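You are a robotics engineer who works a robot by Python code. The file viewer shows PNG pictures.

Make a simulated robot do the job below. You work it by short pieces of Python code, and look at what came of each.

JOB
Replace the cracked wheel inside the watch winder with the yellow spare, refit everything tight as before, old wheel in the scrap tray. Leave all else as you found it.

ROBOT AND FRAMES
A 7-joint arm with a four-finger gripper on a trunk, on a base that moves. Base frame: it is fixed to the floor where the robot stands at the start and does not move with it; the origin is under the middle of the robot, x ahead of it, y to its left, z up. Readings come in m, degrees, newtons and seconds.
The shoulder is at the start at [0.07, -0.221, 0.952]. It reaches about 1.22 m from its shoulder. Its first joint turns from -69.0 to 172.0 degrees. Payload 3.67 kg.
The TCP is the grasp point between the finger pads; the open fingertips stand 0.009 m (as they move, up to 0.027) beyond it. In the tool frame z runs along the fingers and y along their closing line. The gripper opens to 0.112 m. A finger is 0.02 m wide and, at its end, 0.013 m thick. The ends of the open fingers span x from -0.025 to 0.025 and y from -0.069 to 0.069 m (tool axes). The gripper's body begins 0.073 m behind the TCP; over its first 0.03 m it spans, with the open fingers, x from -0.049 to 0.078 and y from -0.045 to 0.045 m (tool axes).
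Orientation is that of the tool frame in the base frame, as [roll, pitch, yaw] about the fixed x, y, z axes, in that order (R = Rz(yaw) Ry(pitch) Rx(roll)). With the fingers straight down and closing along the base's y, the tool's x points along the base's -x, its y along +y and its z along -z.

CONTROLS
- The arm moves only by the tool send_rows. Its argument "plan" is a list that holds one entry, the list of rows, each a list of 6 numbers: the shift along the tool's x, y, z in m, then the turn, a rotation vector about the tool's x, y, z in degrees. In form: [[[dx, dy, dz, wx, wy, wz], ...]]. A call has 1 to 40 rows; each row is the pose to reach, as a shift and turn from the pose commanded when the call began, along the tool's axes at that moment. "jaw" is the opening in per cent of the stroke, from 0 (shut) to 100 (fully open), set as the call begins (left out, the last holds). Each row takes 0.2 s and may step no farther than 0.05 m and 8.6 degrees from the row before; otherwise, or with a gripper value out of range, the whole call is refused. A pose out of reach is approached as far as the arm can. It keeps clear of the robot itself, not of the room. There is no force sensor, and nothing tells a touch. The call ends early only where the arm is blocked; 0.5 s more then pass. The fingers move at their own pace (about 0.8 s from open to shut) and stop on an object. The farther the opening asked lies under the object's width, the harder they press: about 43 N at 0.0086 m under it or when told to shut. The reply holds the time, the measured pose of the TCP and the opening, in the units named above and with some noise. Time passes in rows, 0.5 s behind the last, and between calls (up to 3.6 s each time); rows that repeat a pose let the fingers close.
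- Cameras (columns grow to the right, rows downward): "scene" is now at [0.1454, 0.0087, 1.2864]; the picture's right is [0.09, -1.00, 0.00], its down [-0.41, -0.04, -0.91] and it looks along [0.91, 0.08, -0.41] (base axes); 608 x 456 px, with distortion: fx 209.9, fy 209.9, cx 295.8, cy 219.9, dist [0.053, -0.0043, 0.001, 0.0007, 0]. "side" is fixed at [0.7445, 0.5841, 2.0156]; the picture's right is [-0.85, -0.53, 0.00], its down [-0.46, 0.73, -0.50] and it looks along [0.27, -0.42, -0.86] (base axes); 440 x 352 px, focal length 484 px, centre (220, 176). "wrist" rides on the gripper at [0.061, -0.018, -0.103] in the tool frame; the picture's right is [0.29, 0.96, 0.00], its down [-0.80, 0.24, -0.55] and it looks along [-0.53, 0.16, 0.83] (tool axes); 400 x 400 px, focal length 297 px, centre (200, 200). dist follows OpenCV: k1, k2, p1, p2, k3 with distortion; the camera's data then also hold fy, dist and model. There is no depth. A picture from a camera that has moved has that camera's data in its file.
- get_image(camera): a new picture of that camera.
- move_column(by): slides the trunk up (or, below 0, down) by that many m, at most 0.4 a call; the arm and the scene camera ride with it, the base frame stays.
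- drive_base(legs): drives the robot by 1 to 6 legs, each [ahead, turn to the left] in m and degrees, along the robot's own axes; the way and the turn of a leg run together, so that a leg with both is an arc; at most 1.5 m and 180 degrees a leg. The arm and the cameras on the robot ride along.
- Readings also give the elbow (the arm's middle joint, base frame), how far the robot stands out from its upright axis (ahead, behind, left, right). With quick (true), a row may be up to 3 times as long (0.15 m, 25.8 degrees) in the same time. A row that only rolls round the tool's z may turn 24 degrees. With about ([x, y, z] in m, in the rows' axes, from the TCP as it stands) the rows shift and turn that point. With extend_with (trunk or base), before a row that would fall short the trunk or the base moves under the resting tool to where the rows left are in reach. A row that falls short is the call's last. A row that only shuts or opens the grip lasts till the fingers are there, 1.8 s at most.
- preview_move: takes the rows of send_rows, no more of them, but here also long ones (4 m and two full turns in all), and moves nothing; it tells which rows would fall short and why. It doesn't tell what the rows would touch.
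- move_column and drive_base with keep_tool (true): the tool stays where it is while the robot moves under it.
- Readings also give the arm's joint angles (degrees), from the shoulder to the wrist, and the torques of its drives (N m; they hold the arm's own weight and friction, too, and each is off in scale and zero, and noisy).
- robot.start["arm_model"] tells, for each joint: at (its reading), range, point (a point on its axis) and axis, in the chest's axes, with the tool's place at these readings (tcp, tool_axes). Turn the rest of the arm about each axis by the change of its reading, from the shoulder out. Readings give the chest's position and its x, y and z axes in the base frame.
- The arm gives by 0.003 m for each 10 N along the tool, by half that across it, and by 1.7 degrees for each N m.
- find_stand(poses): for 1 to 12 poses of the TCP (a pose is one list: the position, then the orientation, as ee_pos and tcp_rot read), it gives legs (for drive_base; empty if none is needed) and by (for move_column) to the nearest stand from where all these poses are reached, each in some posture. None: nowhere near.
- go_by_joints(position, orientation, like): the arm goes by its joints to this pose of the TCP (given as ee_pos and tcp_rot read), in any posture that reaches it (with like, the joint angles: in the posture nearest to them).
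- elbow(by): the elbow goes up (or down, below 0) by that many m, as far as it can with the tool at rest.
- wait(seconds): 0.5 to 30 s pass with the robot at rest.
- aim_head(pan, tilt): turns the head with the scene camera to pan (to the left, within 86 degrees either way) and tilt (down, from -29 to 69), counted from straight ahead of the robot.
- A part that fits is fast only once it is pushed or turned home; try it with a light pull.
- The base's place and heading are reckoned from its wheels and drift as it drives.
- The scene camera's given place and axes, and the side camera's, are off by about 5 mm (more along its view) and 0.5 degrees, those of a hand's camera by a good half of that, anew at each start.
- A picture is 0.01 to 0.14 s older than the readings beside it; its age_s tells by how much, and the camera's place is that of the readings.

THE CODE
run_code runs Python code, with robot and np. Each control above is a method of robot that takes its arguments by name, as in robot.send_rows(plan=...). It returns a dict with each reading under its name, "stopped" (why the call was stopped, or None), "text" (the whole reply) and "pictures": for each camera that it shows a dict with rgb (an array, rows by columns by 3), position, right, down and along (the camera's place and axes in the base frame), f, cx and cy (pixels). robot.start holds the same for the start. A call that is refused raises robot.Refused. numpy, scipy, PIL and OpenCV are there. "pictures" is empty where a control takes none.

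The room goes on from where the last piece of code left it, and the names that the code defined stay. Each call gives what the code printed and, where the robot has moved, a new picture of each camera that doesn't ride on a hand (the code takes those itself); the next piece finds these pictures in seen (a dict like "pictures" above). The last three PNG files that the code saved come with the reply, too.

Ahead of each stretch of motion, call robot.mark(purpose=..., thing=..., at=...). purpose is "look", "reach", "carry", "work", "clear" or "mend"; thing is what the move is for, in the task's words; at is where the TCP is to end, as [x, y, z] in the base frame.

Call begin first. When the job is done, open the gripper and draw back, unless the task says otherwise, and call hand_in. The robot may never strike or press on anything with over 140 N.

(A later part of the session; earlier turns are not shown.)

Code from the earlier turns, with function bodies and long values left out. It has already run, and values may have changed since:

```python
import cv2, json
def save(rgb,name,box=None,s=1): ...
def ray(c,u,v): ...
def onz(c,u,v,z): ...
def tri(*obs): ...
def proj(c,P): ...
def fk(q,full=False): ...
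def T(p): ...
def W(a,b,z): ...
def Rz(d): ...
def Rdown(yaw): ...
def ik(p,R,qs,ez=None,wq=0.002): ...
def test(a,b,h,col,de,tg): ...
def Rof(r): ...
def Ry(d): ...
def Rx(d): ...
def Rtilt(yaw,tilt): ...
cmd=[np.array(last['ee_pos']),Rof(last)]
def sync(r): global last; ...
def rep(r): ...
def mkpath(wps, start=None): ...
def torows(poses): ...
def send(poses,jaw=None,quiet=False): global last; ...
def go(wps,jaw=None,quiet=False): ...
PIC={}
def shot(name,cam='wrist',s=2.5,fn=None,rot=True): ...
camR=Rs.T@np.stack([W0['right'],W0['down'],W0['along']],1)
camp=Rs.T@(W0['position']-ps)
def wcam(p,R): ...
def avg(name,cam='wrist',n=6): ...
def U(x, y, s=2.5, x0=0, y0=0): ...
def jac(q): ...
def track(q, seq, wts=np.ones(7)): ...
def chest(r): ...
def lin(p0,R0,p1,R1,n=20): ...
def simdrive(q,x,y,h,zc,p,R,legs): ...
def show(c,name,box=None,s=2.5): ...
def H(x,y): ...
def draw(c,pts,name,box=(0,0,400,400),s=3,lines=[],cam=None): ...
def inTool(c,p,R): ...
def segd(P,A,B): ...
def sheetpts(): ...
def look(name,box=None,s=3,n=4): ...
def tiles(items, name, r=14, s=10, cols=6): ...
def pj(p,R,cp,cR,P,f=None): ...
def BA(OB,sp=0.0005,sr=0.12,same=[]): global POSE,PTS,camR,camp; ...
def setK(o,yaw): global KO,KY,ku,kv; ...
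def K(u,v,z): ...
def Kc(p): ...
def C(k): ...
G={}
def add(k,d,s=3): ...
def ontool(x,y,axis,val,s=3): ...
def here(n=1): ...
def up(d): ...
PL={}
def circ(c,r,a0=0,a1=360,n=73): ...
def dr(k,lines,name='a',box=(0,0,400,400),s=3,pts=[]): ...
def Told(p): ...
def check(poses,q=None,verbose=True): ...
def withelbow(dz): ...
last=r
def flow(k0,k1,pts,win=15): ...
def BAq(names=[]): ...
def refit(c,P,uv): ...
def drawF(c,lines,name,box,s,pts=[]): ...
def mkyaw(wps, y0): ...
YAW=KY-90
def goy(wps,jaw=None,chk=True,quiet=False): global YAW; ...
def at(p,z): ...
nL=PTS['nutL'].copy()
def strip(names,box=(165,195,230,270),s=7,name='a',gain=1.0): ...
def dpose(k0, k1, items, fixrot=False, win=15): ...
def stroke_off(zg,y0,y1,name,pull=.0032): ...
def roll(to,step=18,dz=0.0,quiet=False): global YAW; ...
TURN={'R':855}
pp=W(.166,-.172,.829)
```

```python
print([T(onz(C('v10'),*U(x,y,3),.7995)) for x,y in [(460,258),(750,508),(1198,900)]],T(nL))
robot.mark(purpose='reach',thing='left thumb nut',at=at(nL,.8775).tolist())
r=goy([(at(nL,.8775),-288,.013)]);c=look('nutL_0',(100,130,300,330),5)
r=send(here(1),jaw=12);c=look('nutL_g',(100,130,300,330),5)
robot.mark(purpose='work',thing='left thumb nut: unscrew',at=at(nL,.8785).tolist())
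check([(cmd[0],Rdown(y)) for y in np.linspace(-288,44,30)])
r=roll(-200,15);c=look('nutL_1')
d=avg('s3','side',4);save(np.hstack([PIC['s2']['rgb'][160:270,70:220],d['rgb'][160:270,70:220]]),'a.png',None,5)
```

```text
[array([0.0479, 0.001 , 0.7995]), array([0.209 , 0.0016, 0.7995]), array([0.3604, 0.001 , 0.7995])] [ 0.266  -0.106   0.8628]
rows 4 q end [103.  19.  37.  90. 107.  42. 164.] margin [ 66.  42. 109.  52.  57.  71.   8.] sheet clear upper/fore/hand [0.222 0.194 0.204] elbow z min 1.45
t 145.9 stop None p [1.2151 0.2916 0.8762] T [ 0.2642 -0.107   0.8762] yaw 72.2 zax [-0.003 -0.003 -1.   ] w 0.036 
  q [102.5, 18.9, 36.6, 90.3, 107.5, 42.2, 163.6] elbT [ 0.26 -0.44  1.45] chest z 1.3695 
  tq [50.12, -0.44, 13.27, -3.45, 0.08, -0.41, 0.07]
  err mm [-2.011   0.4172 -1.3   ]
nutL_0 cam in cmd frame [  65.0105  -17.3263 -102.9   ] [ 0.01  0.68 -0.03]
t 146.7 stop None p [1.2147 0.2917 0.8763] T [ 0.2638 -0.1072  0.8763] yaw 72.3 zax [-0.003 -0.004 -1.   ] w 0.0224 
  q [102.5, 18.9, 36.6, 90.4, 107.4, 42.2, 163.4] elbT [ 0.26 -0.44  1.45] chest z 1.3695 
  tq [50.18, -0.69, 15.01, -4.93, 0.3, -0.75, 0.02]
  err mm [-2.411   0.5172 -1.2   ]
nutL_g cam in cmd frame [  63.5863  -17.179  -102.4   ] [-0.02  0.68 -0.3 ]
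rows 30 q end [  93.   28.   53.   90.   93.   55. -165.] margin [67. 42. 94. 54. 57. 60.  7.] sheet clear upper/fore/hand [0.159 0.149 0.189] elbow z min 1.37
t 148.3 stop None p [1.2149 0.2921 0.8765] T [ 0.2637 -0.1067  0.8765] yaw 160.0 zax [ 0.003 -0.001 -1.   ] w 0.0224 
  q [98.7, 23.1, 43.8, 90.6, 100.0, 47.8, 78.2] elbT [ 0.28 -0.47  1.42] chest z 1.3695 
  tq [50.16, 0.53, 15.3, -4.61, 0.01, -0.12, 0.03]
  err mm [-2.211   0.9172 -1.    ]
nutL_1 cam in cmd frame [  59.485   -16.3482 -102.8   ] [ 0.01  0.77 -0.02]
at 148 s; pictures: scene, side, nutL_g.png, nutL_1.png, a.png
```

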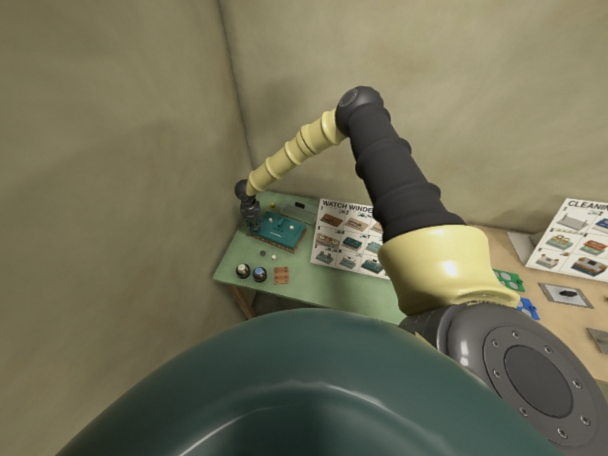

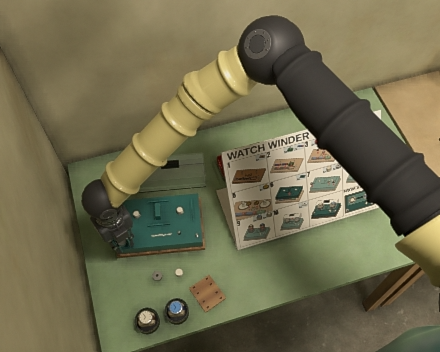

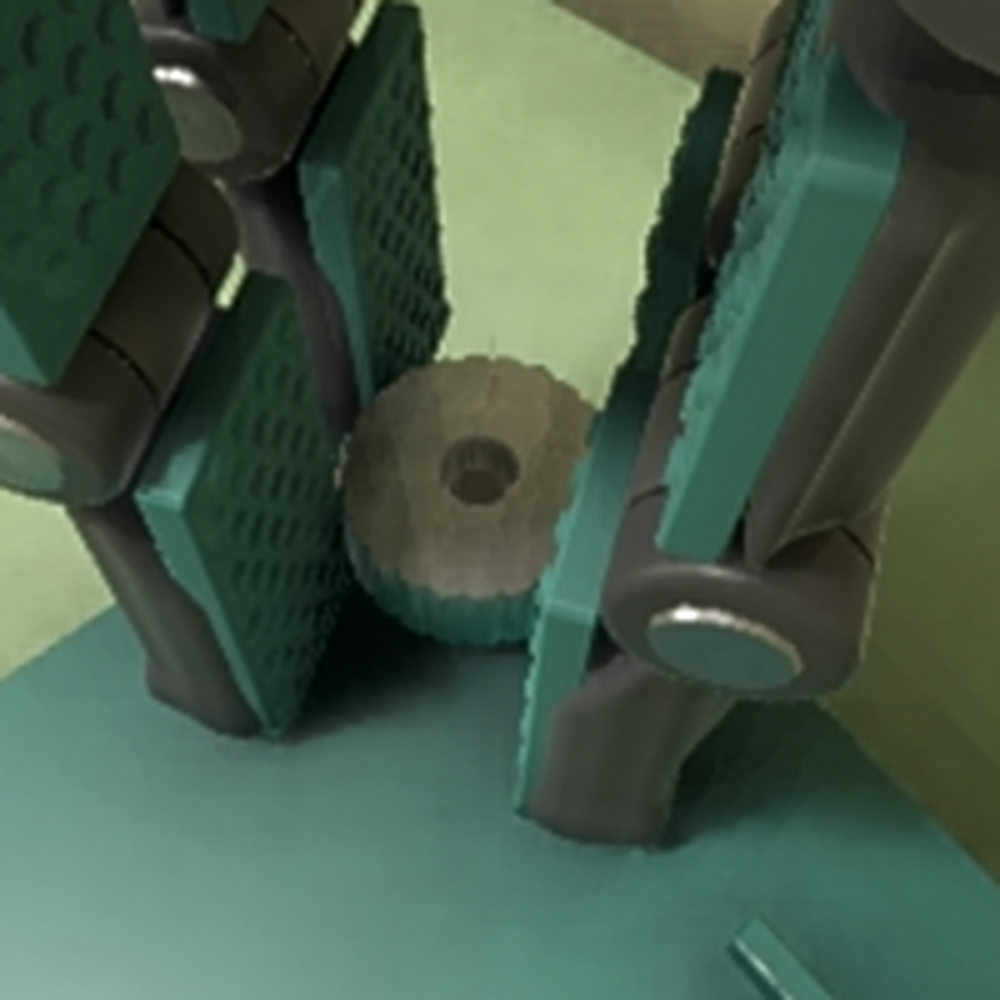

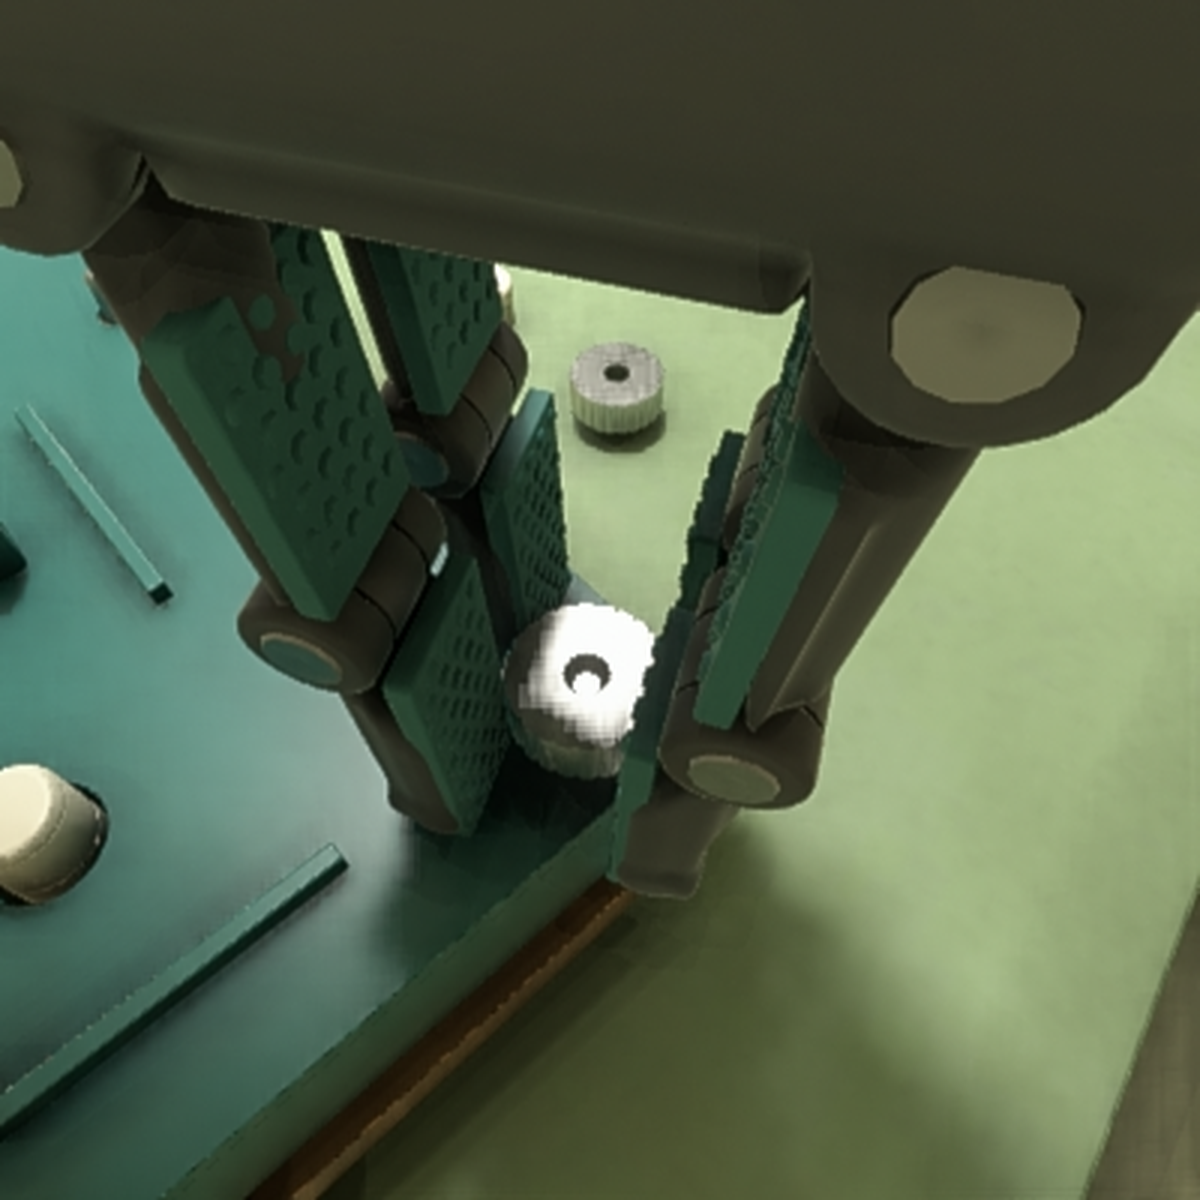

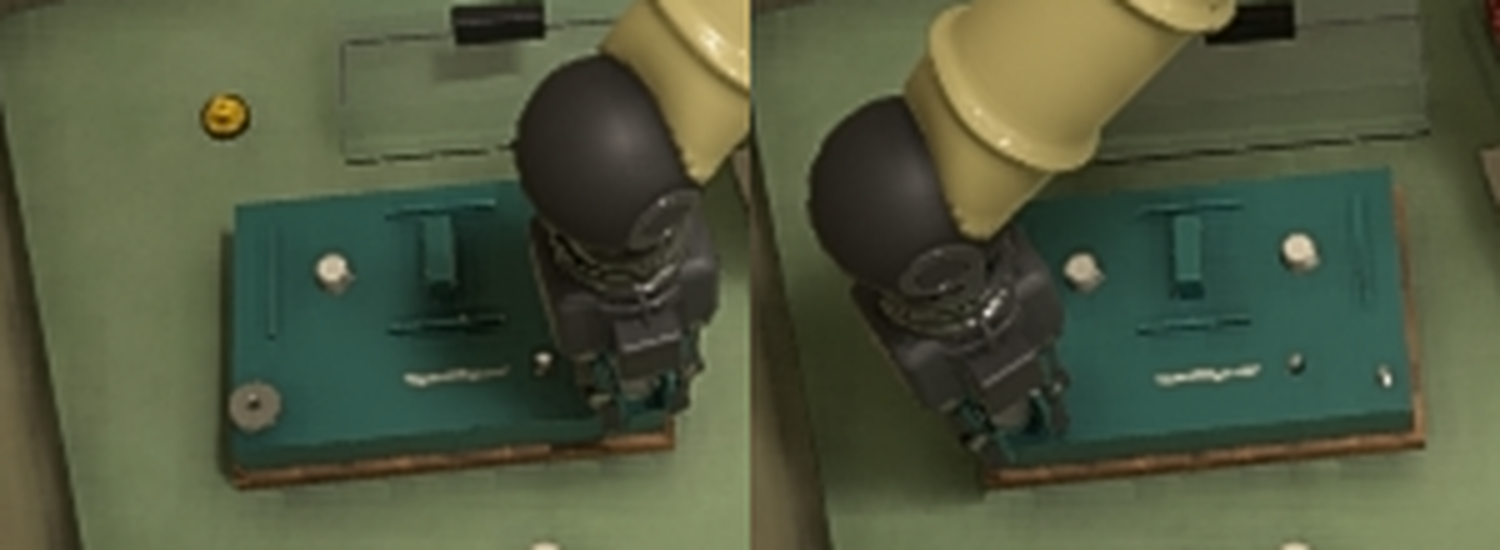

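```python
r=roll(43,20,dz=.001);TURN['L']=331
zg=.8784
for i in range(3):
    if last['stopped']: break
    stroke_off(zg,-288,43,'nutL_s%d'%i,pull=.001 if i<2 else .003);TURN['L']+=331;zg+=.0009
    e=(last['ee_pos'][2]-cmd[0][2])*1000;print('turned',TURN['L'],'z err',e)
```

```text
t 151.4 stop None p [1.2157 0.2908 0.8763] T [ 0.2652 -0.1072  0.8763] yaw 43.0 zax [-0.001  0.001 -1.   ] w 0.022 
  q [93.5, 27.4, 52.8, 90.5, 93.6, 54.4, -164.2] elbT [ 0.29 -0.5   1.38] chest z 1.3695 
  tq [49.6, 1.87, 16.26, -2.71, -0.06, -0.3, 0.06]
  err mm [-1.411  -0.3828 -2.2   ]
t 159.8 stop None p [1.216  0.2915 0.8787] T [ 0.265  -0.1065  0.8787] yaw 43.0 zax [ 0.002 -0.    -1.   ] w 0.0232 
  q [93.6, 27.5, 53.0, 90.7, 93.4, 54.8, -164.0] elbT [ 0.29 -0.5   1.38] chest z 1.367 
  tq [50.33, 1.92, 17.27, -2.25, -0.2, -0.18, -0.04]
  err mm [-1.111   0.3172 -0.7   ]
nutL_s0 cam in cmd frame [  63.1808  -18.1767 -103.3   ] [ 0.11  0.64 -0.05]
rise by reading 1.5 mm
turned 662 z err -0.6999999999999229
t 168.7 stop None p [1.2157 0.2893 0.8789] T [ 0.2661 -0.1084  0.8789] yaw 43.0 zax [ 0.002 -0.    -1.   ] w 0.0217 
  q [93.5, 27.6, 53.1, 90.7, 93.2, 54.6, -163.9] elbT [ 0.29 -0.5   1.37] chest z 1.3701 
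  tq [47.59, -0.66, 16.66, -0.17, 0.48, -0.06, -0.09]
  err mm [-1.411  -1.8828 -1.4   ]
nutL_s1 cam in cmd frame [  65.023   -18.0995 -103.    ] [0.21 0.41 0.14]
rise by reading 1.3 mm
turned 993 z err -1.3999999999999568
t 177.3 stop None p [1.2161 0.2901 0.8813] T [ 0.2659 -0.1075  0.8813] yaw 42.9 zax [ 0.001  0.004 -1.   ] w 0.0223 
  q [93.5, 27.9, 53.6, 90.8, 93.1, 55.1, -164.0] elbT [ 0.29 -0.5   1.37] chest z 1.3691 
  tq [50.76, -0.07, 18.24, 0.16, 0.71, -0.3, 0.12]
  err mm [-1.011  -1.0828 -1.9   ]
nutL_s2 cam in cmd frame [  63.7313  -18.6204 -101.9   ] [0.03 0.4  0.01]
rise by reading 1.1 mm
turned 1324 z err -1.9000000000000128
at 177 s; pictures: scene, side, nutL_s0.png, nutL_s1.png, nutL_s2.png
```

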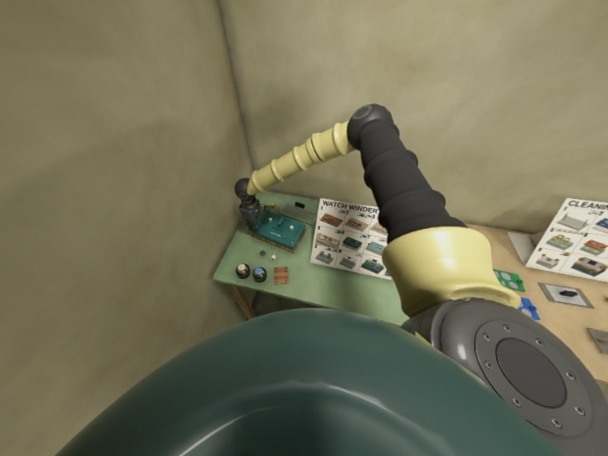

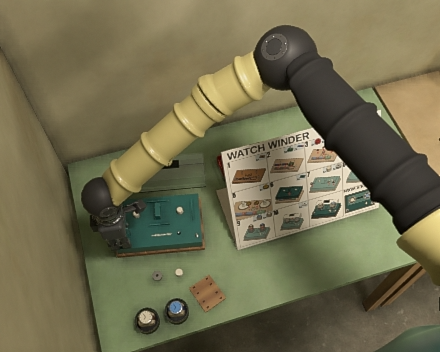

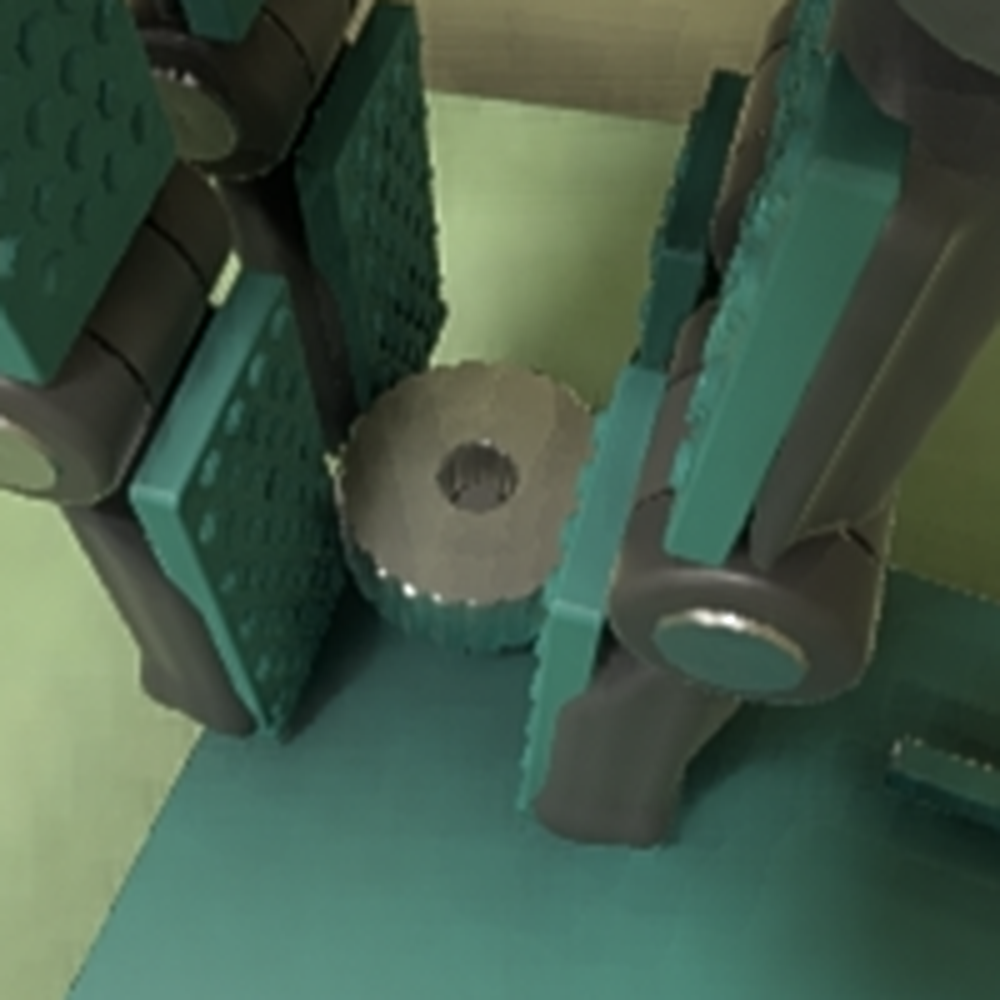

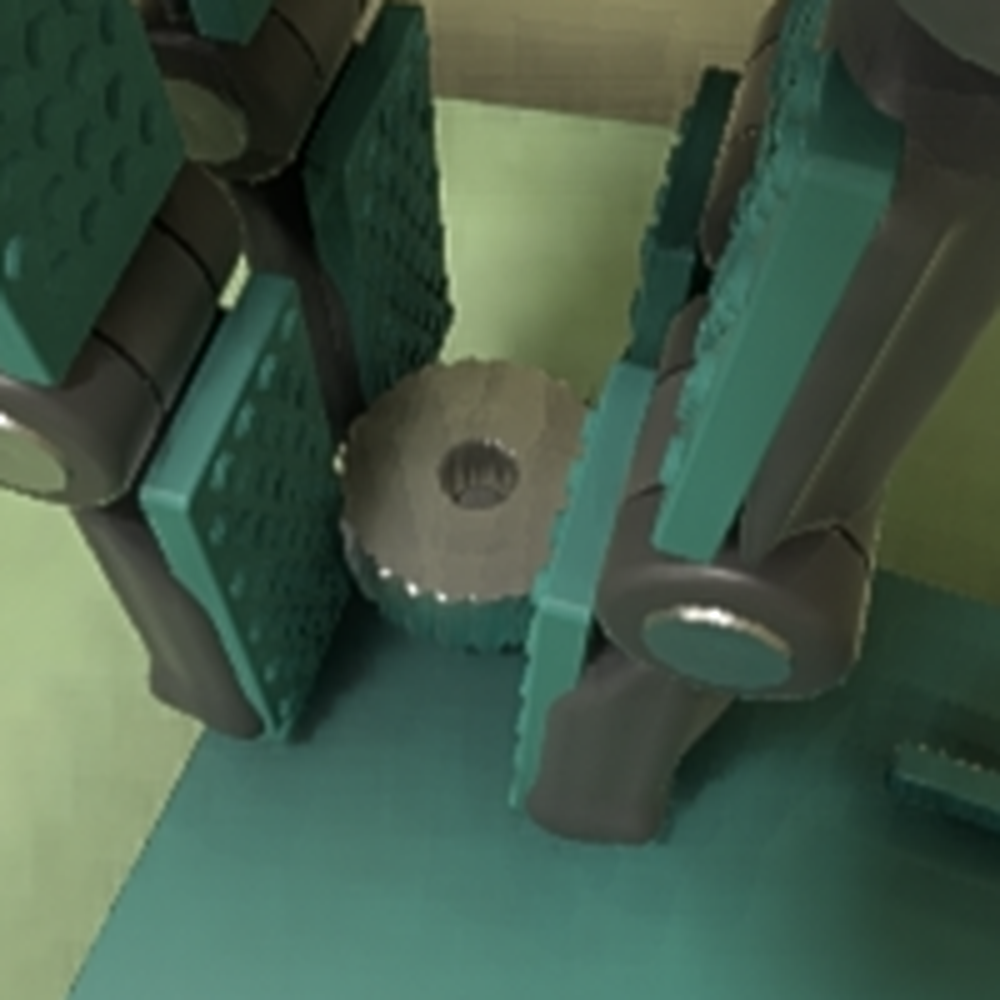

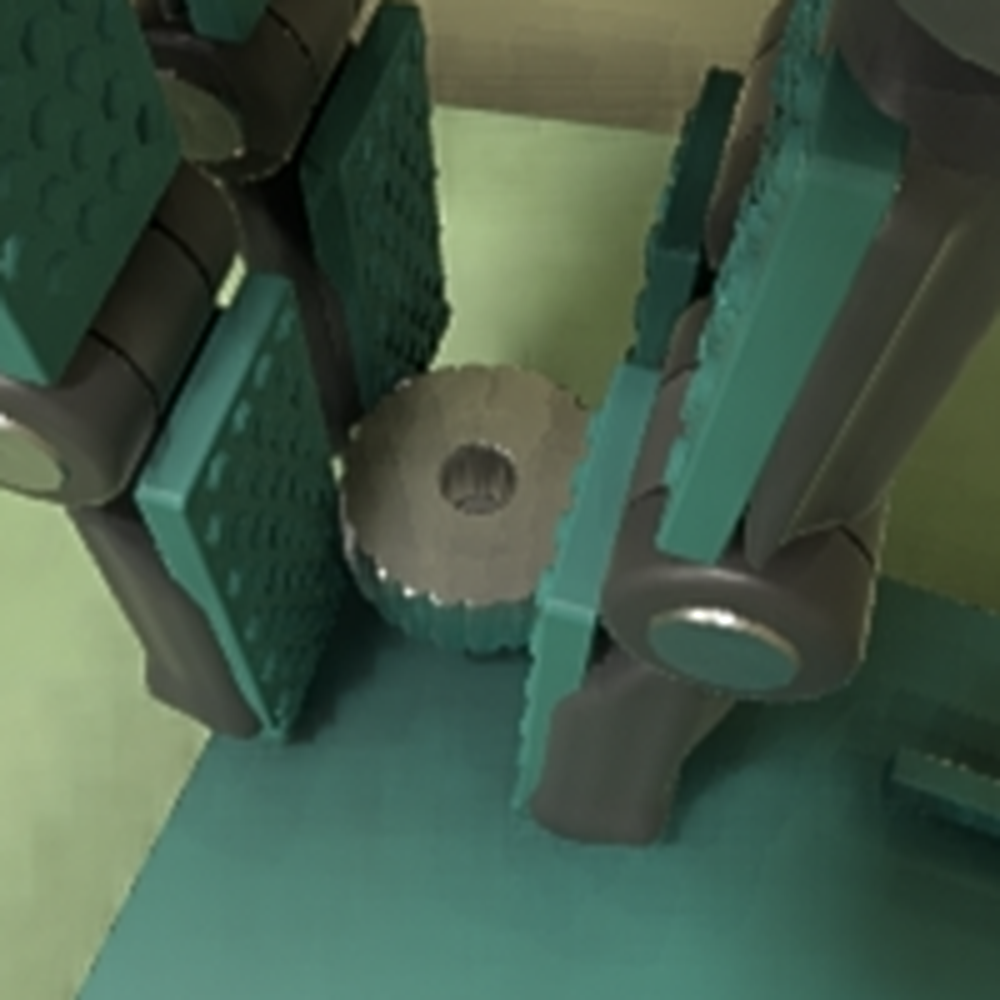

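```python
r=go([(up(.0015),cmd[1],.0015)]);c=look('nutL_t')
```

```text
t 177.7 stop None p [1.2157 0.2903 0.8813] T [ 0.2655 -0.1076  0.8813] yaw 42.9 zax [ 0.001  0.004 -1.   ] w 0.0223 
  q [93.5, 27.9, 53.6, 90.9, 93.2, 55.1, -164.0] elbT [ 0.29 -0.5   1.37] chest z 1.3691 
  tq [52.72, 1.27, 19.17, -0.85, 0.46, -0.17, 0.02]
  err mm [-1.411  -0.8828 -3.4   ]
nutL_t cam in cmd frame [  63.8825  -18.3427 -100.4   ] [ 0.    0.41 -0.02]
at 178 s; pictures: scene, side, nutL_t.png
```

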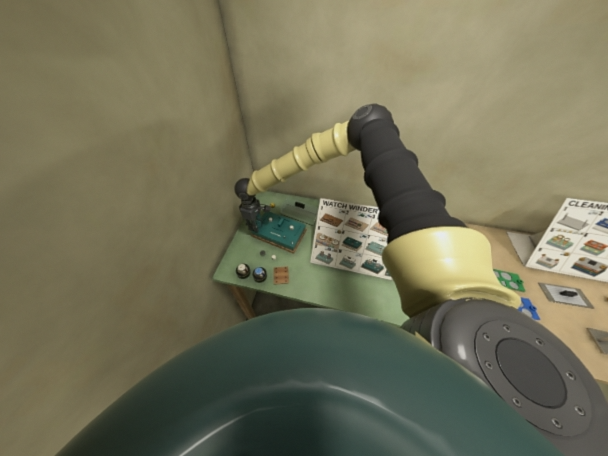

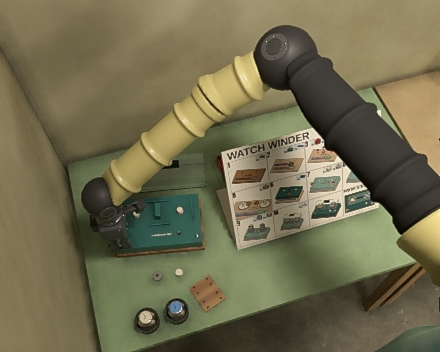

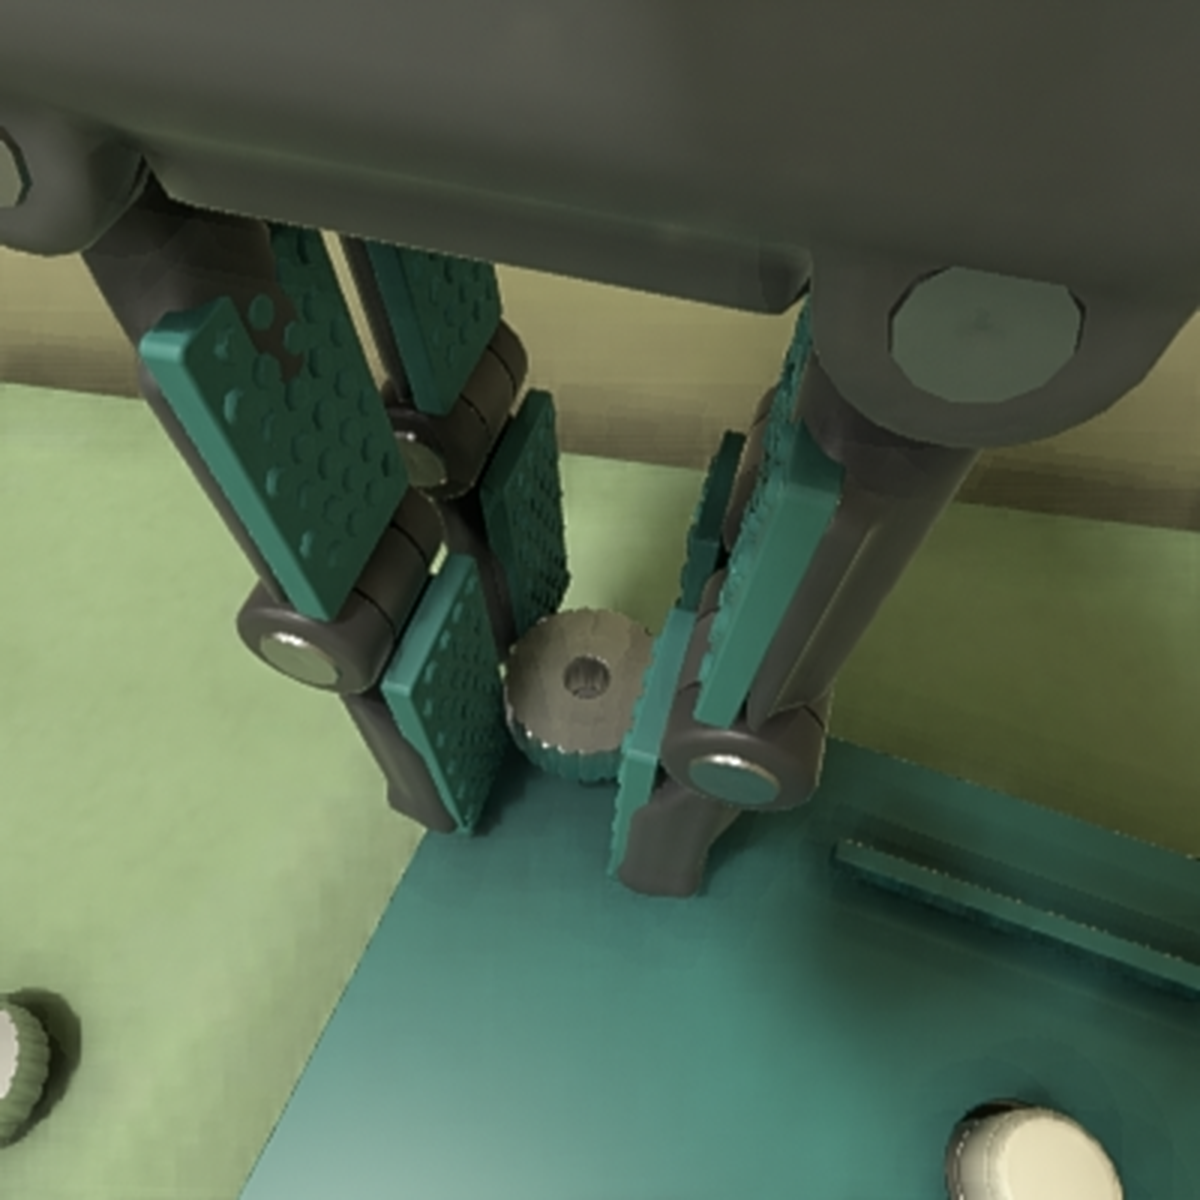

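```python
stroke_off(.8811,-288,-115,'nutL_s3',pull=.0034);TURN['L']+=173
print('turned',TURN['L'],'z err',(last['ee_pos'][2]-cmd[0][2])*1000)
```

```text
t 185.9 stop None p [1.2159 0.2897 0.8842] T [ 0.266  -0.1079  0.8842] yaw -115.0 zax [ 0. -0. -1.] w 0.0228 
  q [95.9, 26.1, 49.6, 90.8, 96.1, 52.4, -6.5] elbT [ 0.28 -0.49  1.4 ] chest z 1.3708 
  tq [49.39, 0.28, 16.74, -1.98, 0.33, -0.4, 0.13]
  err mm [-1.211  -1.4828 -0.3   ]
nutL_s3 cam in cmd frame [  58.7617  -20.0205 -103.6   ] [ 0.11  0.51 -0.03]
rise by reading 4.3 mm
turned 1497 z err -0.29999999999996696
at 186 s; pictures: scene, side, nutL_s3.png
```

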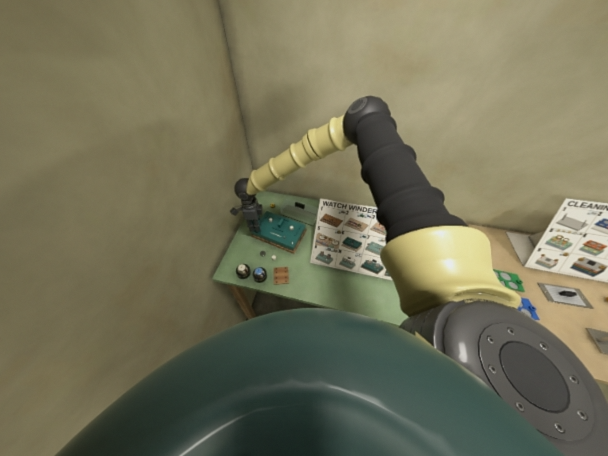

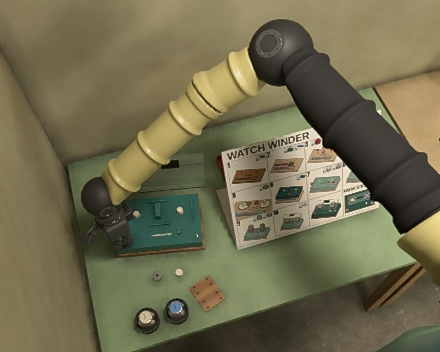

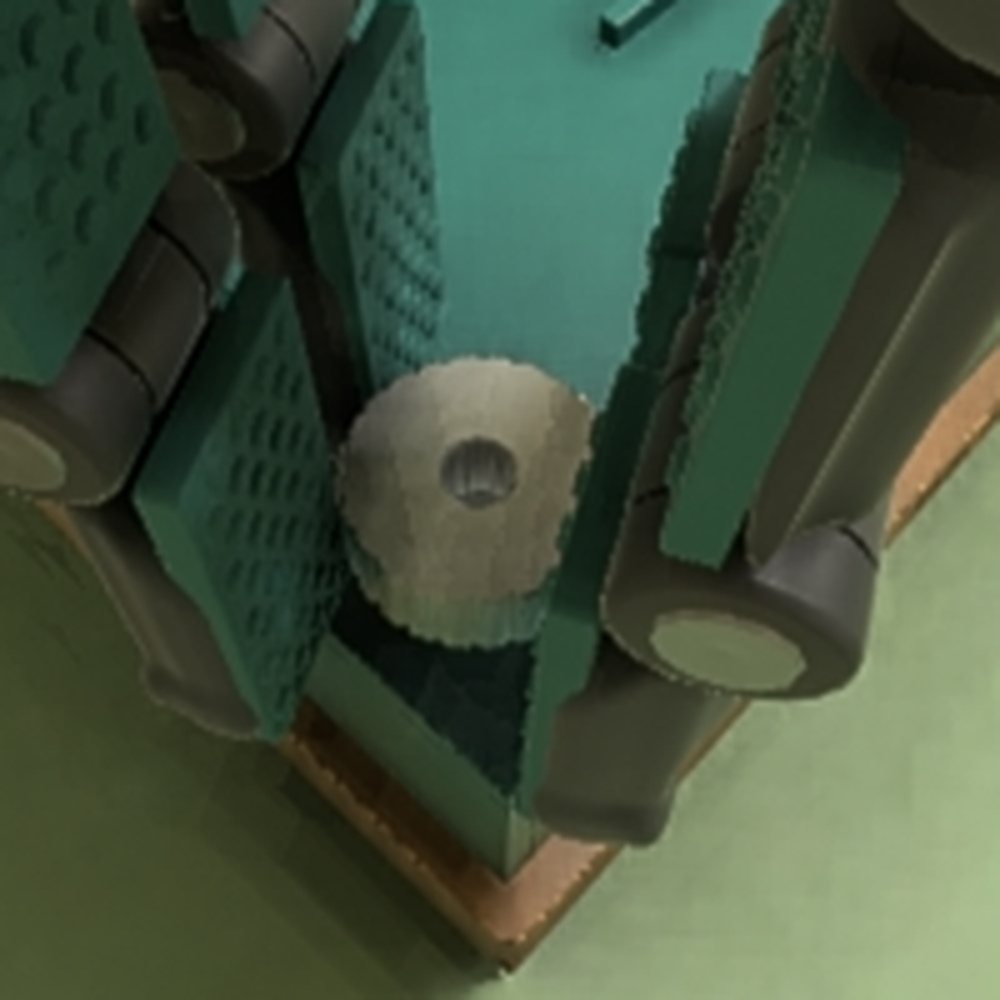

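```python
G['nutL']=(cmd[0].copy(),YAW)
pp=W(.171,-.117,.8282)
robot.mark(purpose='carry',thing='left thumb nut',at=pp.tolist())
r=goy([(up(.014),YAW,.008),(up(.03),YAW,.015,.01),(at(pp,.912),-125,.035,.025),(at(pp,.842),-125,.03),(pp,-125,.007)]);c=look('nutL_p',(100,130,300,330),5)
PL['nutL']=(at(pp,.8285),YAW)
```

```text
rows 11 q end [93. 22. 46. 98. 87. 48. 18.] margin [ 70.  45.  97.  42.  67.  61. 154.] sheet clear upper/fore/hand [0.153 0.154 0.216] elbow z min 1.37
t 188.3 stop None p [1.137  0.3448 0.8268] T [ 0.1702 -0.1162  0.8268] yaw -124.9 zax [-0.003 -0.004 -1.   ] w 0.0228 
  q [94.4, 22.2, 46.2, 98.4, 88.1, 48.0, 18.0] elbT [ 0.28 -0.46  1.37] chest z 1.361 
  tq [44.54, -0.68, 15.13, -0.33, 0.25, -0.68, 0.0]
  err mm [-0.1183  1.1654 -1.4   ]
nutL_p cam in cmd frame [  58.8448  -19.9844 -103.3   ] [ 0.05  0.17 -0.21]
at 188 s; pictures: scene, side, nutL_p.png
```

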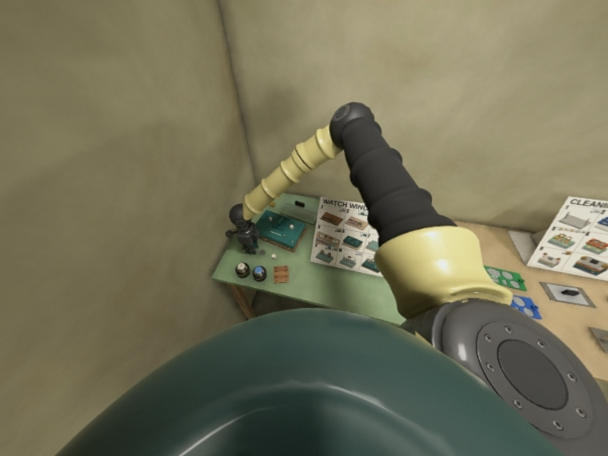

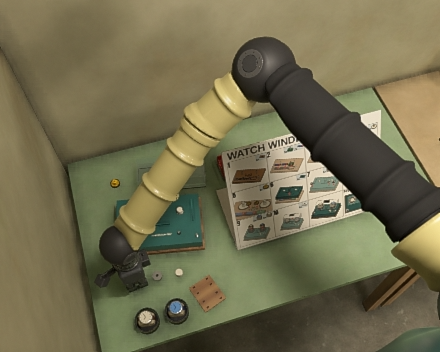

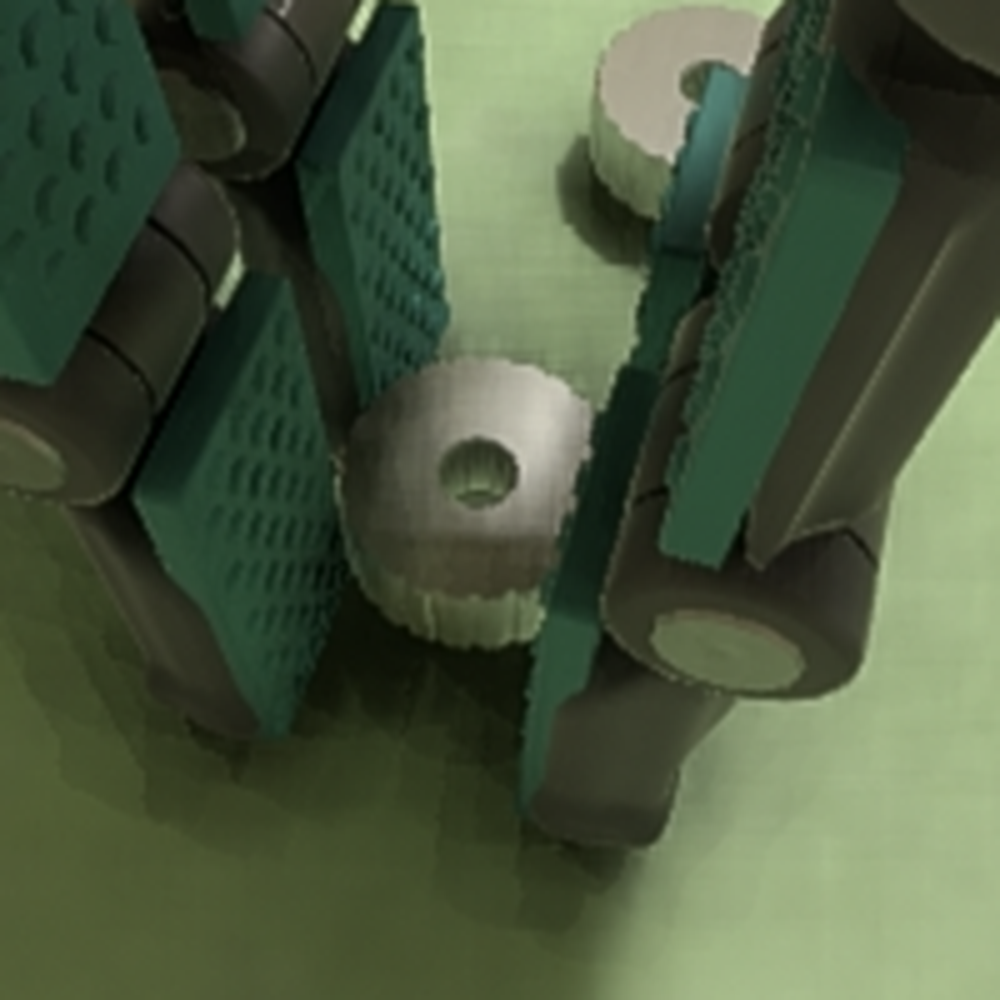

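```python
robot.mark(purpose='clear',thing='left thumb nut',at=up(.05).tolist())
r=send(here(1),jaw=32);c=look('nutL_r',(100,130,300,330),5)
robot.mark(purpose='reach',thing='cover',at=K(0,-.001,.877).tolist())
r=goy([(up(.032),YAW,.025,.01),(up(.092),YAW+15,.035,.03),(K(0,-.001,.915),KY,.035)]);c=look('v11')
dr('v11',[[PTS[n] for n in('tBR','tFR','tFL','tBL','tBR')],[PTS['cBL'],PTS['cBR'],PTS['cFR']]],'a')
```

```text
t 189.2 stop None p [1.1355 0.3437 0.8263] T [ 0.1697 -0.118   0.8263] yaw -124.9 zax [-0.002 -0.005 -1.   ] w 0.0353 
  q [94.5, 22.2, 46.1, 98.5, 87.9, 47.9, 18.3] elbT [ 0.28 -0.46  1.37] chest z 1.361 
  tq [45.63, -0.89, 13.96, 0.6, 0.29, -0.3, 0.07]
  err mm [-1.6183  0.0654 -1.9   ]
nutL_r cam in cmd frame [  57.1244  -20.0005 -103.5   ] [ 0.06  0.27 -0.07]
rows 12 q end [101.  39.  47.  98.  95.  53. -76.] margin [68. 46. 99. 41. 69. 62. 96.] sheet clear upper/fore/hand [0.161 0.115 0.116] elbow z min 1.38
t 192.1 stop None p [1.185  0.1696 0.9141] T [ 0.3193 -0.2199  0.9141] yaw -51.4 zax [-0.002  0.    -1.   ] w 0.0353 
  q [101.9, 38.5, 46.2, 98.5, 95.3, 53.1, -76.0] elbT [ 0.3  -0.6   1.42] chest z 1.3597 
  tq [44.02, -2.82, 16.26, -1.59, 0.04, -0.49, -0.04]
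  err mm [-2.385 -1.354 -0.9  ]
v11 cam in cmd frame [  61.6735  -22.5355 -103.2   ] [0.28 0.61 0.02]
at 192 s; pictures: scene, side, nutL_r.png, v11.png, a.png
```

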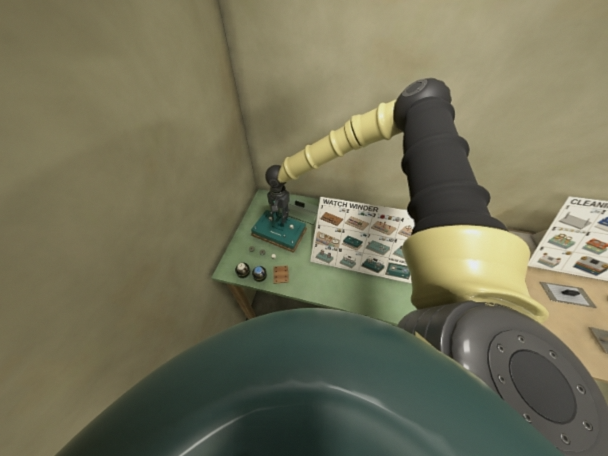

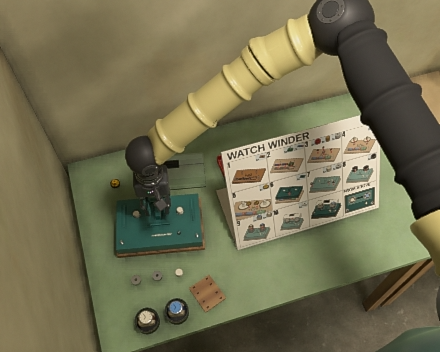

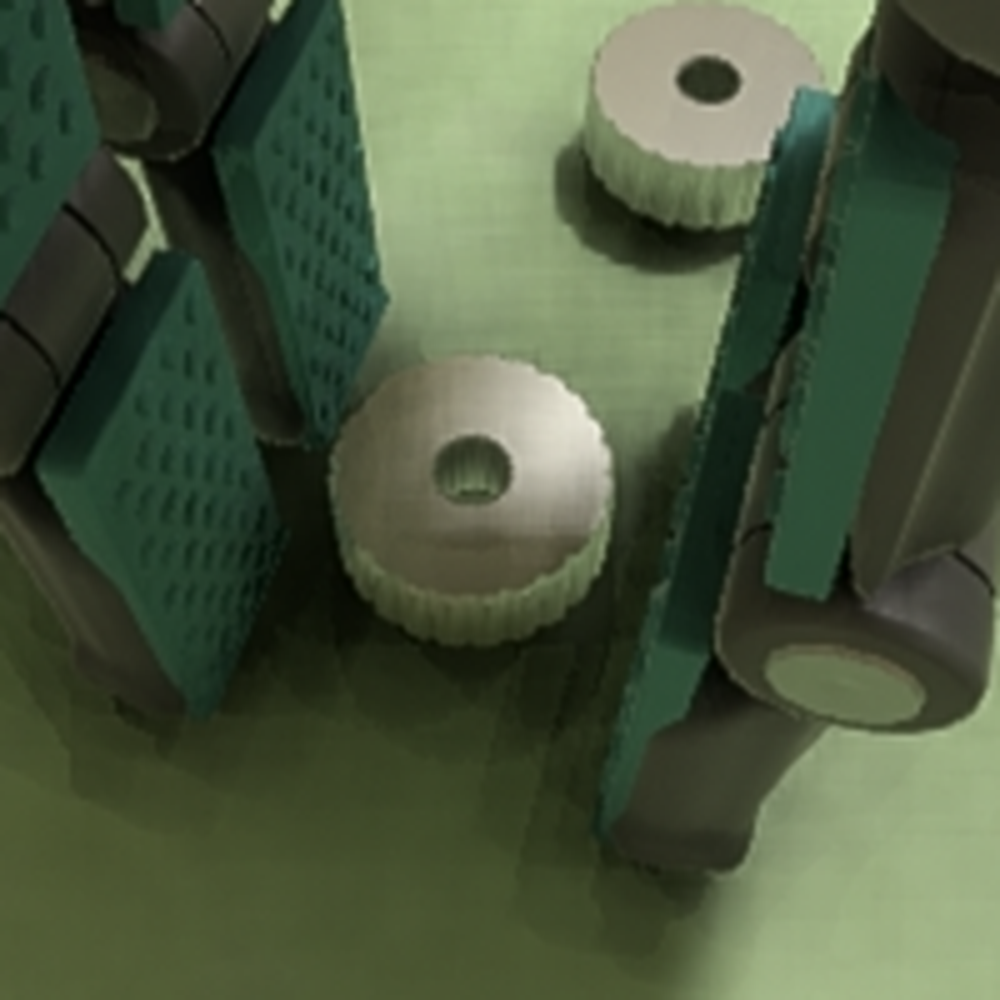

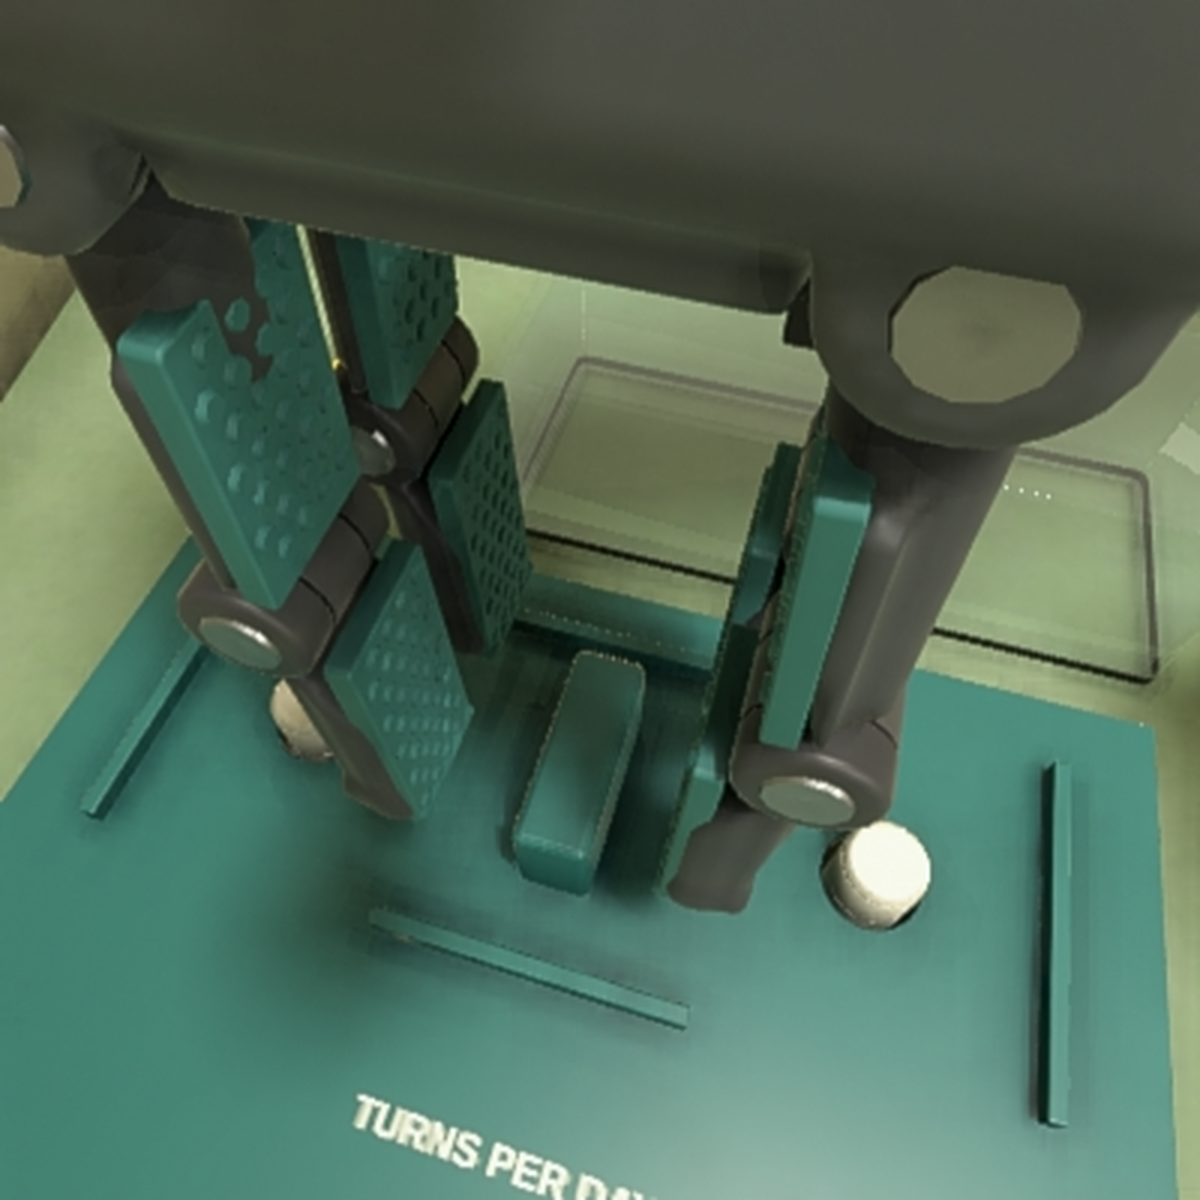

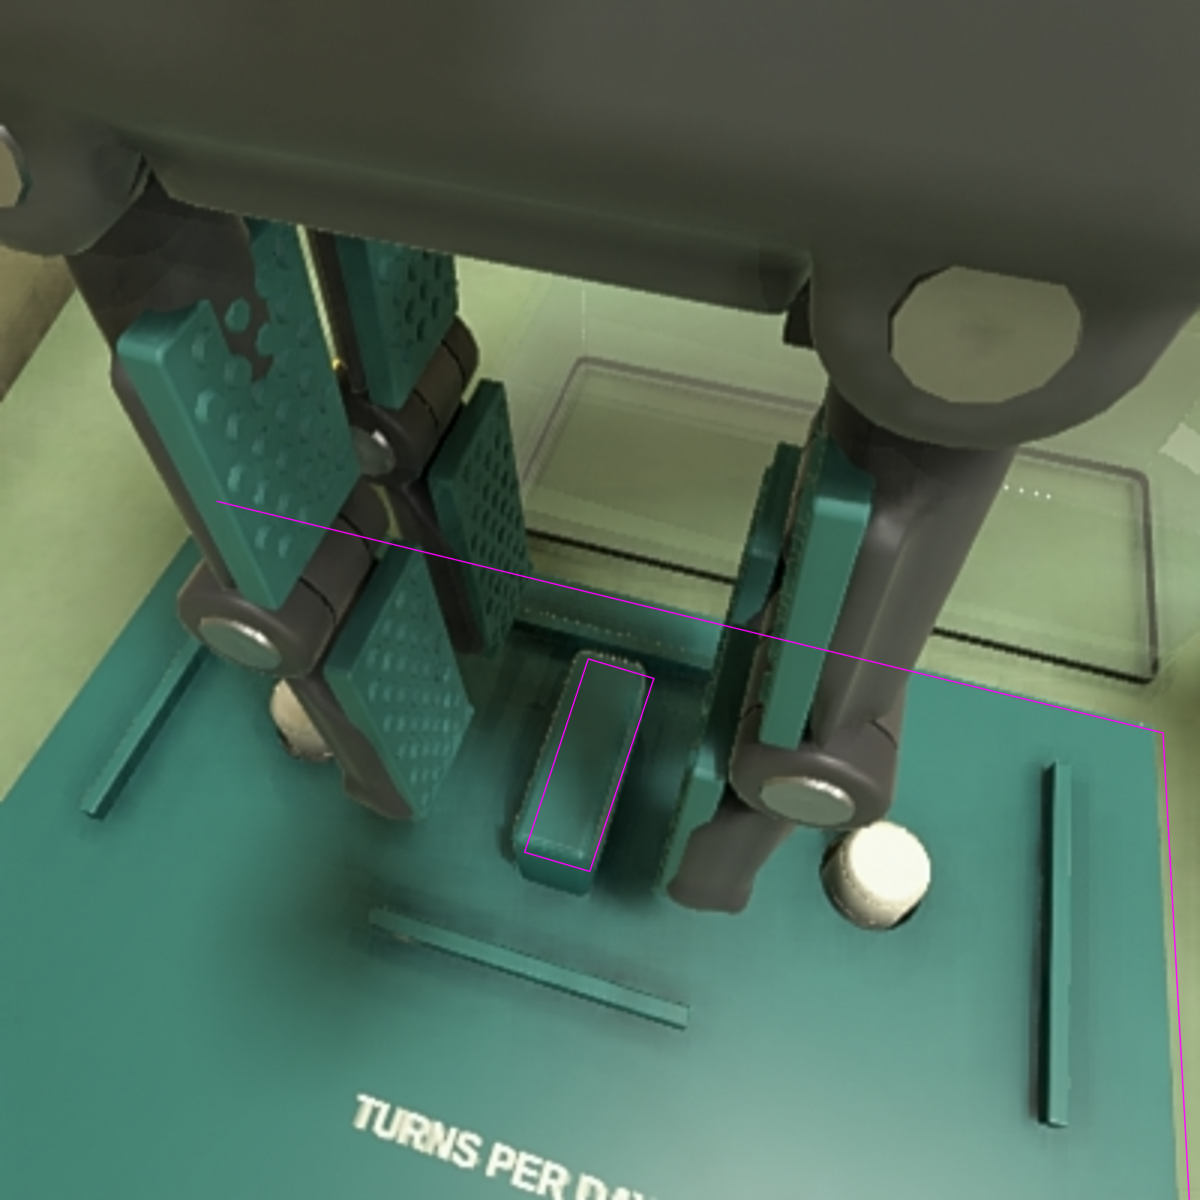

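```python
c=C('v11')
print('tab',[Kc(onz(c,*U(x,y,3),.8705)).round(4) for x,y in [(579,648),(647,664),(595,858),(512,836)]])
print('cBR',Kc(onz(c,*U(1153,728,3),.848)),'shaft',Kc(onz(c,*U(890,859,3),.859)),'rib ends',Kc(onz(c,*U(372,908,3),.851)),Kc(onz(c,*U(689,1008,3),.851)))
print('shaftR',tri((C('nutR_u'),*U(992,652,3)),(C('nutR_2'),*U(995,487,3)),(C('v9'),*U(990,1158,3))))
print(Kc(tri((C('nutR_u'),*U(992,652,3)),(C('nutR_2'),*U(995,487,3)),(C('v9'),*U(990,1158,3)))[0]))
d=avg('s4','side',6)
a=np.ascontiguousarray(PIC['s1']['rgb']);b=d['rgb']
for nm,(x,y) in dict(BL=(117,201),FL=(117,257),FR=(204,248),yel=(115,183),plate=(226,298)).items():
    g=lambda im:cv2.cvtColor(im,cv2.COLOR_RGB2GRAY)
    q,_,_=cv2.calcOpticalFlowPyrLK(g(a),g(b),np.array([[[x,y]]],np.float32),None,winSize=(9,9),maxLevel=0);print(nm,q[0,0]-(x,y))
save(np.hstack([a[170:300,100:230],b[170:300,100:230]]),'a.png',None,6)
```

```text
tab [array([0.0213, 0.0073, 0.8705]), array([ 0.0216, -0.0063,  0.8705]), array([-0.0171, -0.0076,  0.8705]), array([-0.0176,  0.007 ,  0.8705])]
cBR [ 0.0502 -0.1101  0.848 ] shaft [ 0.0016 -0.0577  0.859 ] rib ends [-0.0319  0.0309  0.851 ] [-0.0315 -0.029   0.851 ]
shaftR (array([1.1417, 0.135 , 0.86  ]), [0.0003, 0.0002, 0.0002])
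[-0.0004 -0.0591  0.86  ]
BL [ -7.5208 -20.2707]
FL [ 0.1422 -0.278 ]
FR [-0.3176 -0.3501]
yel [ 0.1594 -0.0947]
plate [-0.0162  0.0279]
at 192 s; pictures: a.png
```

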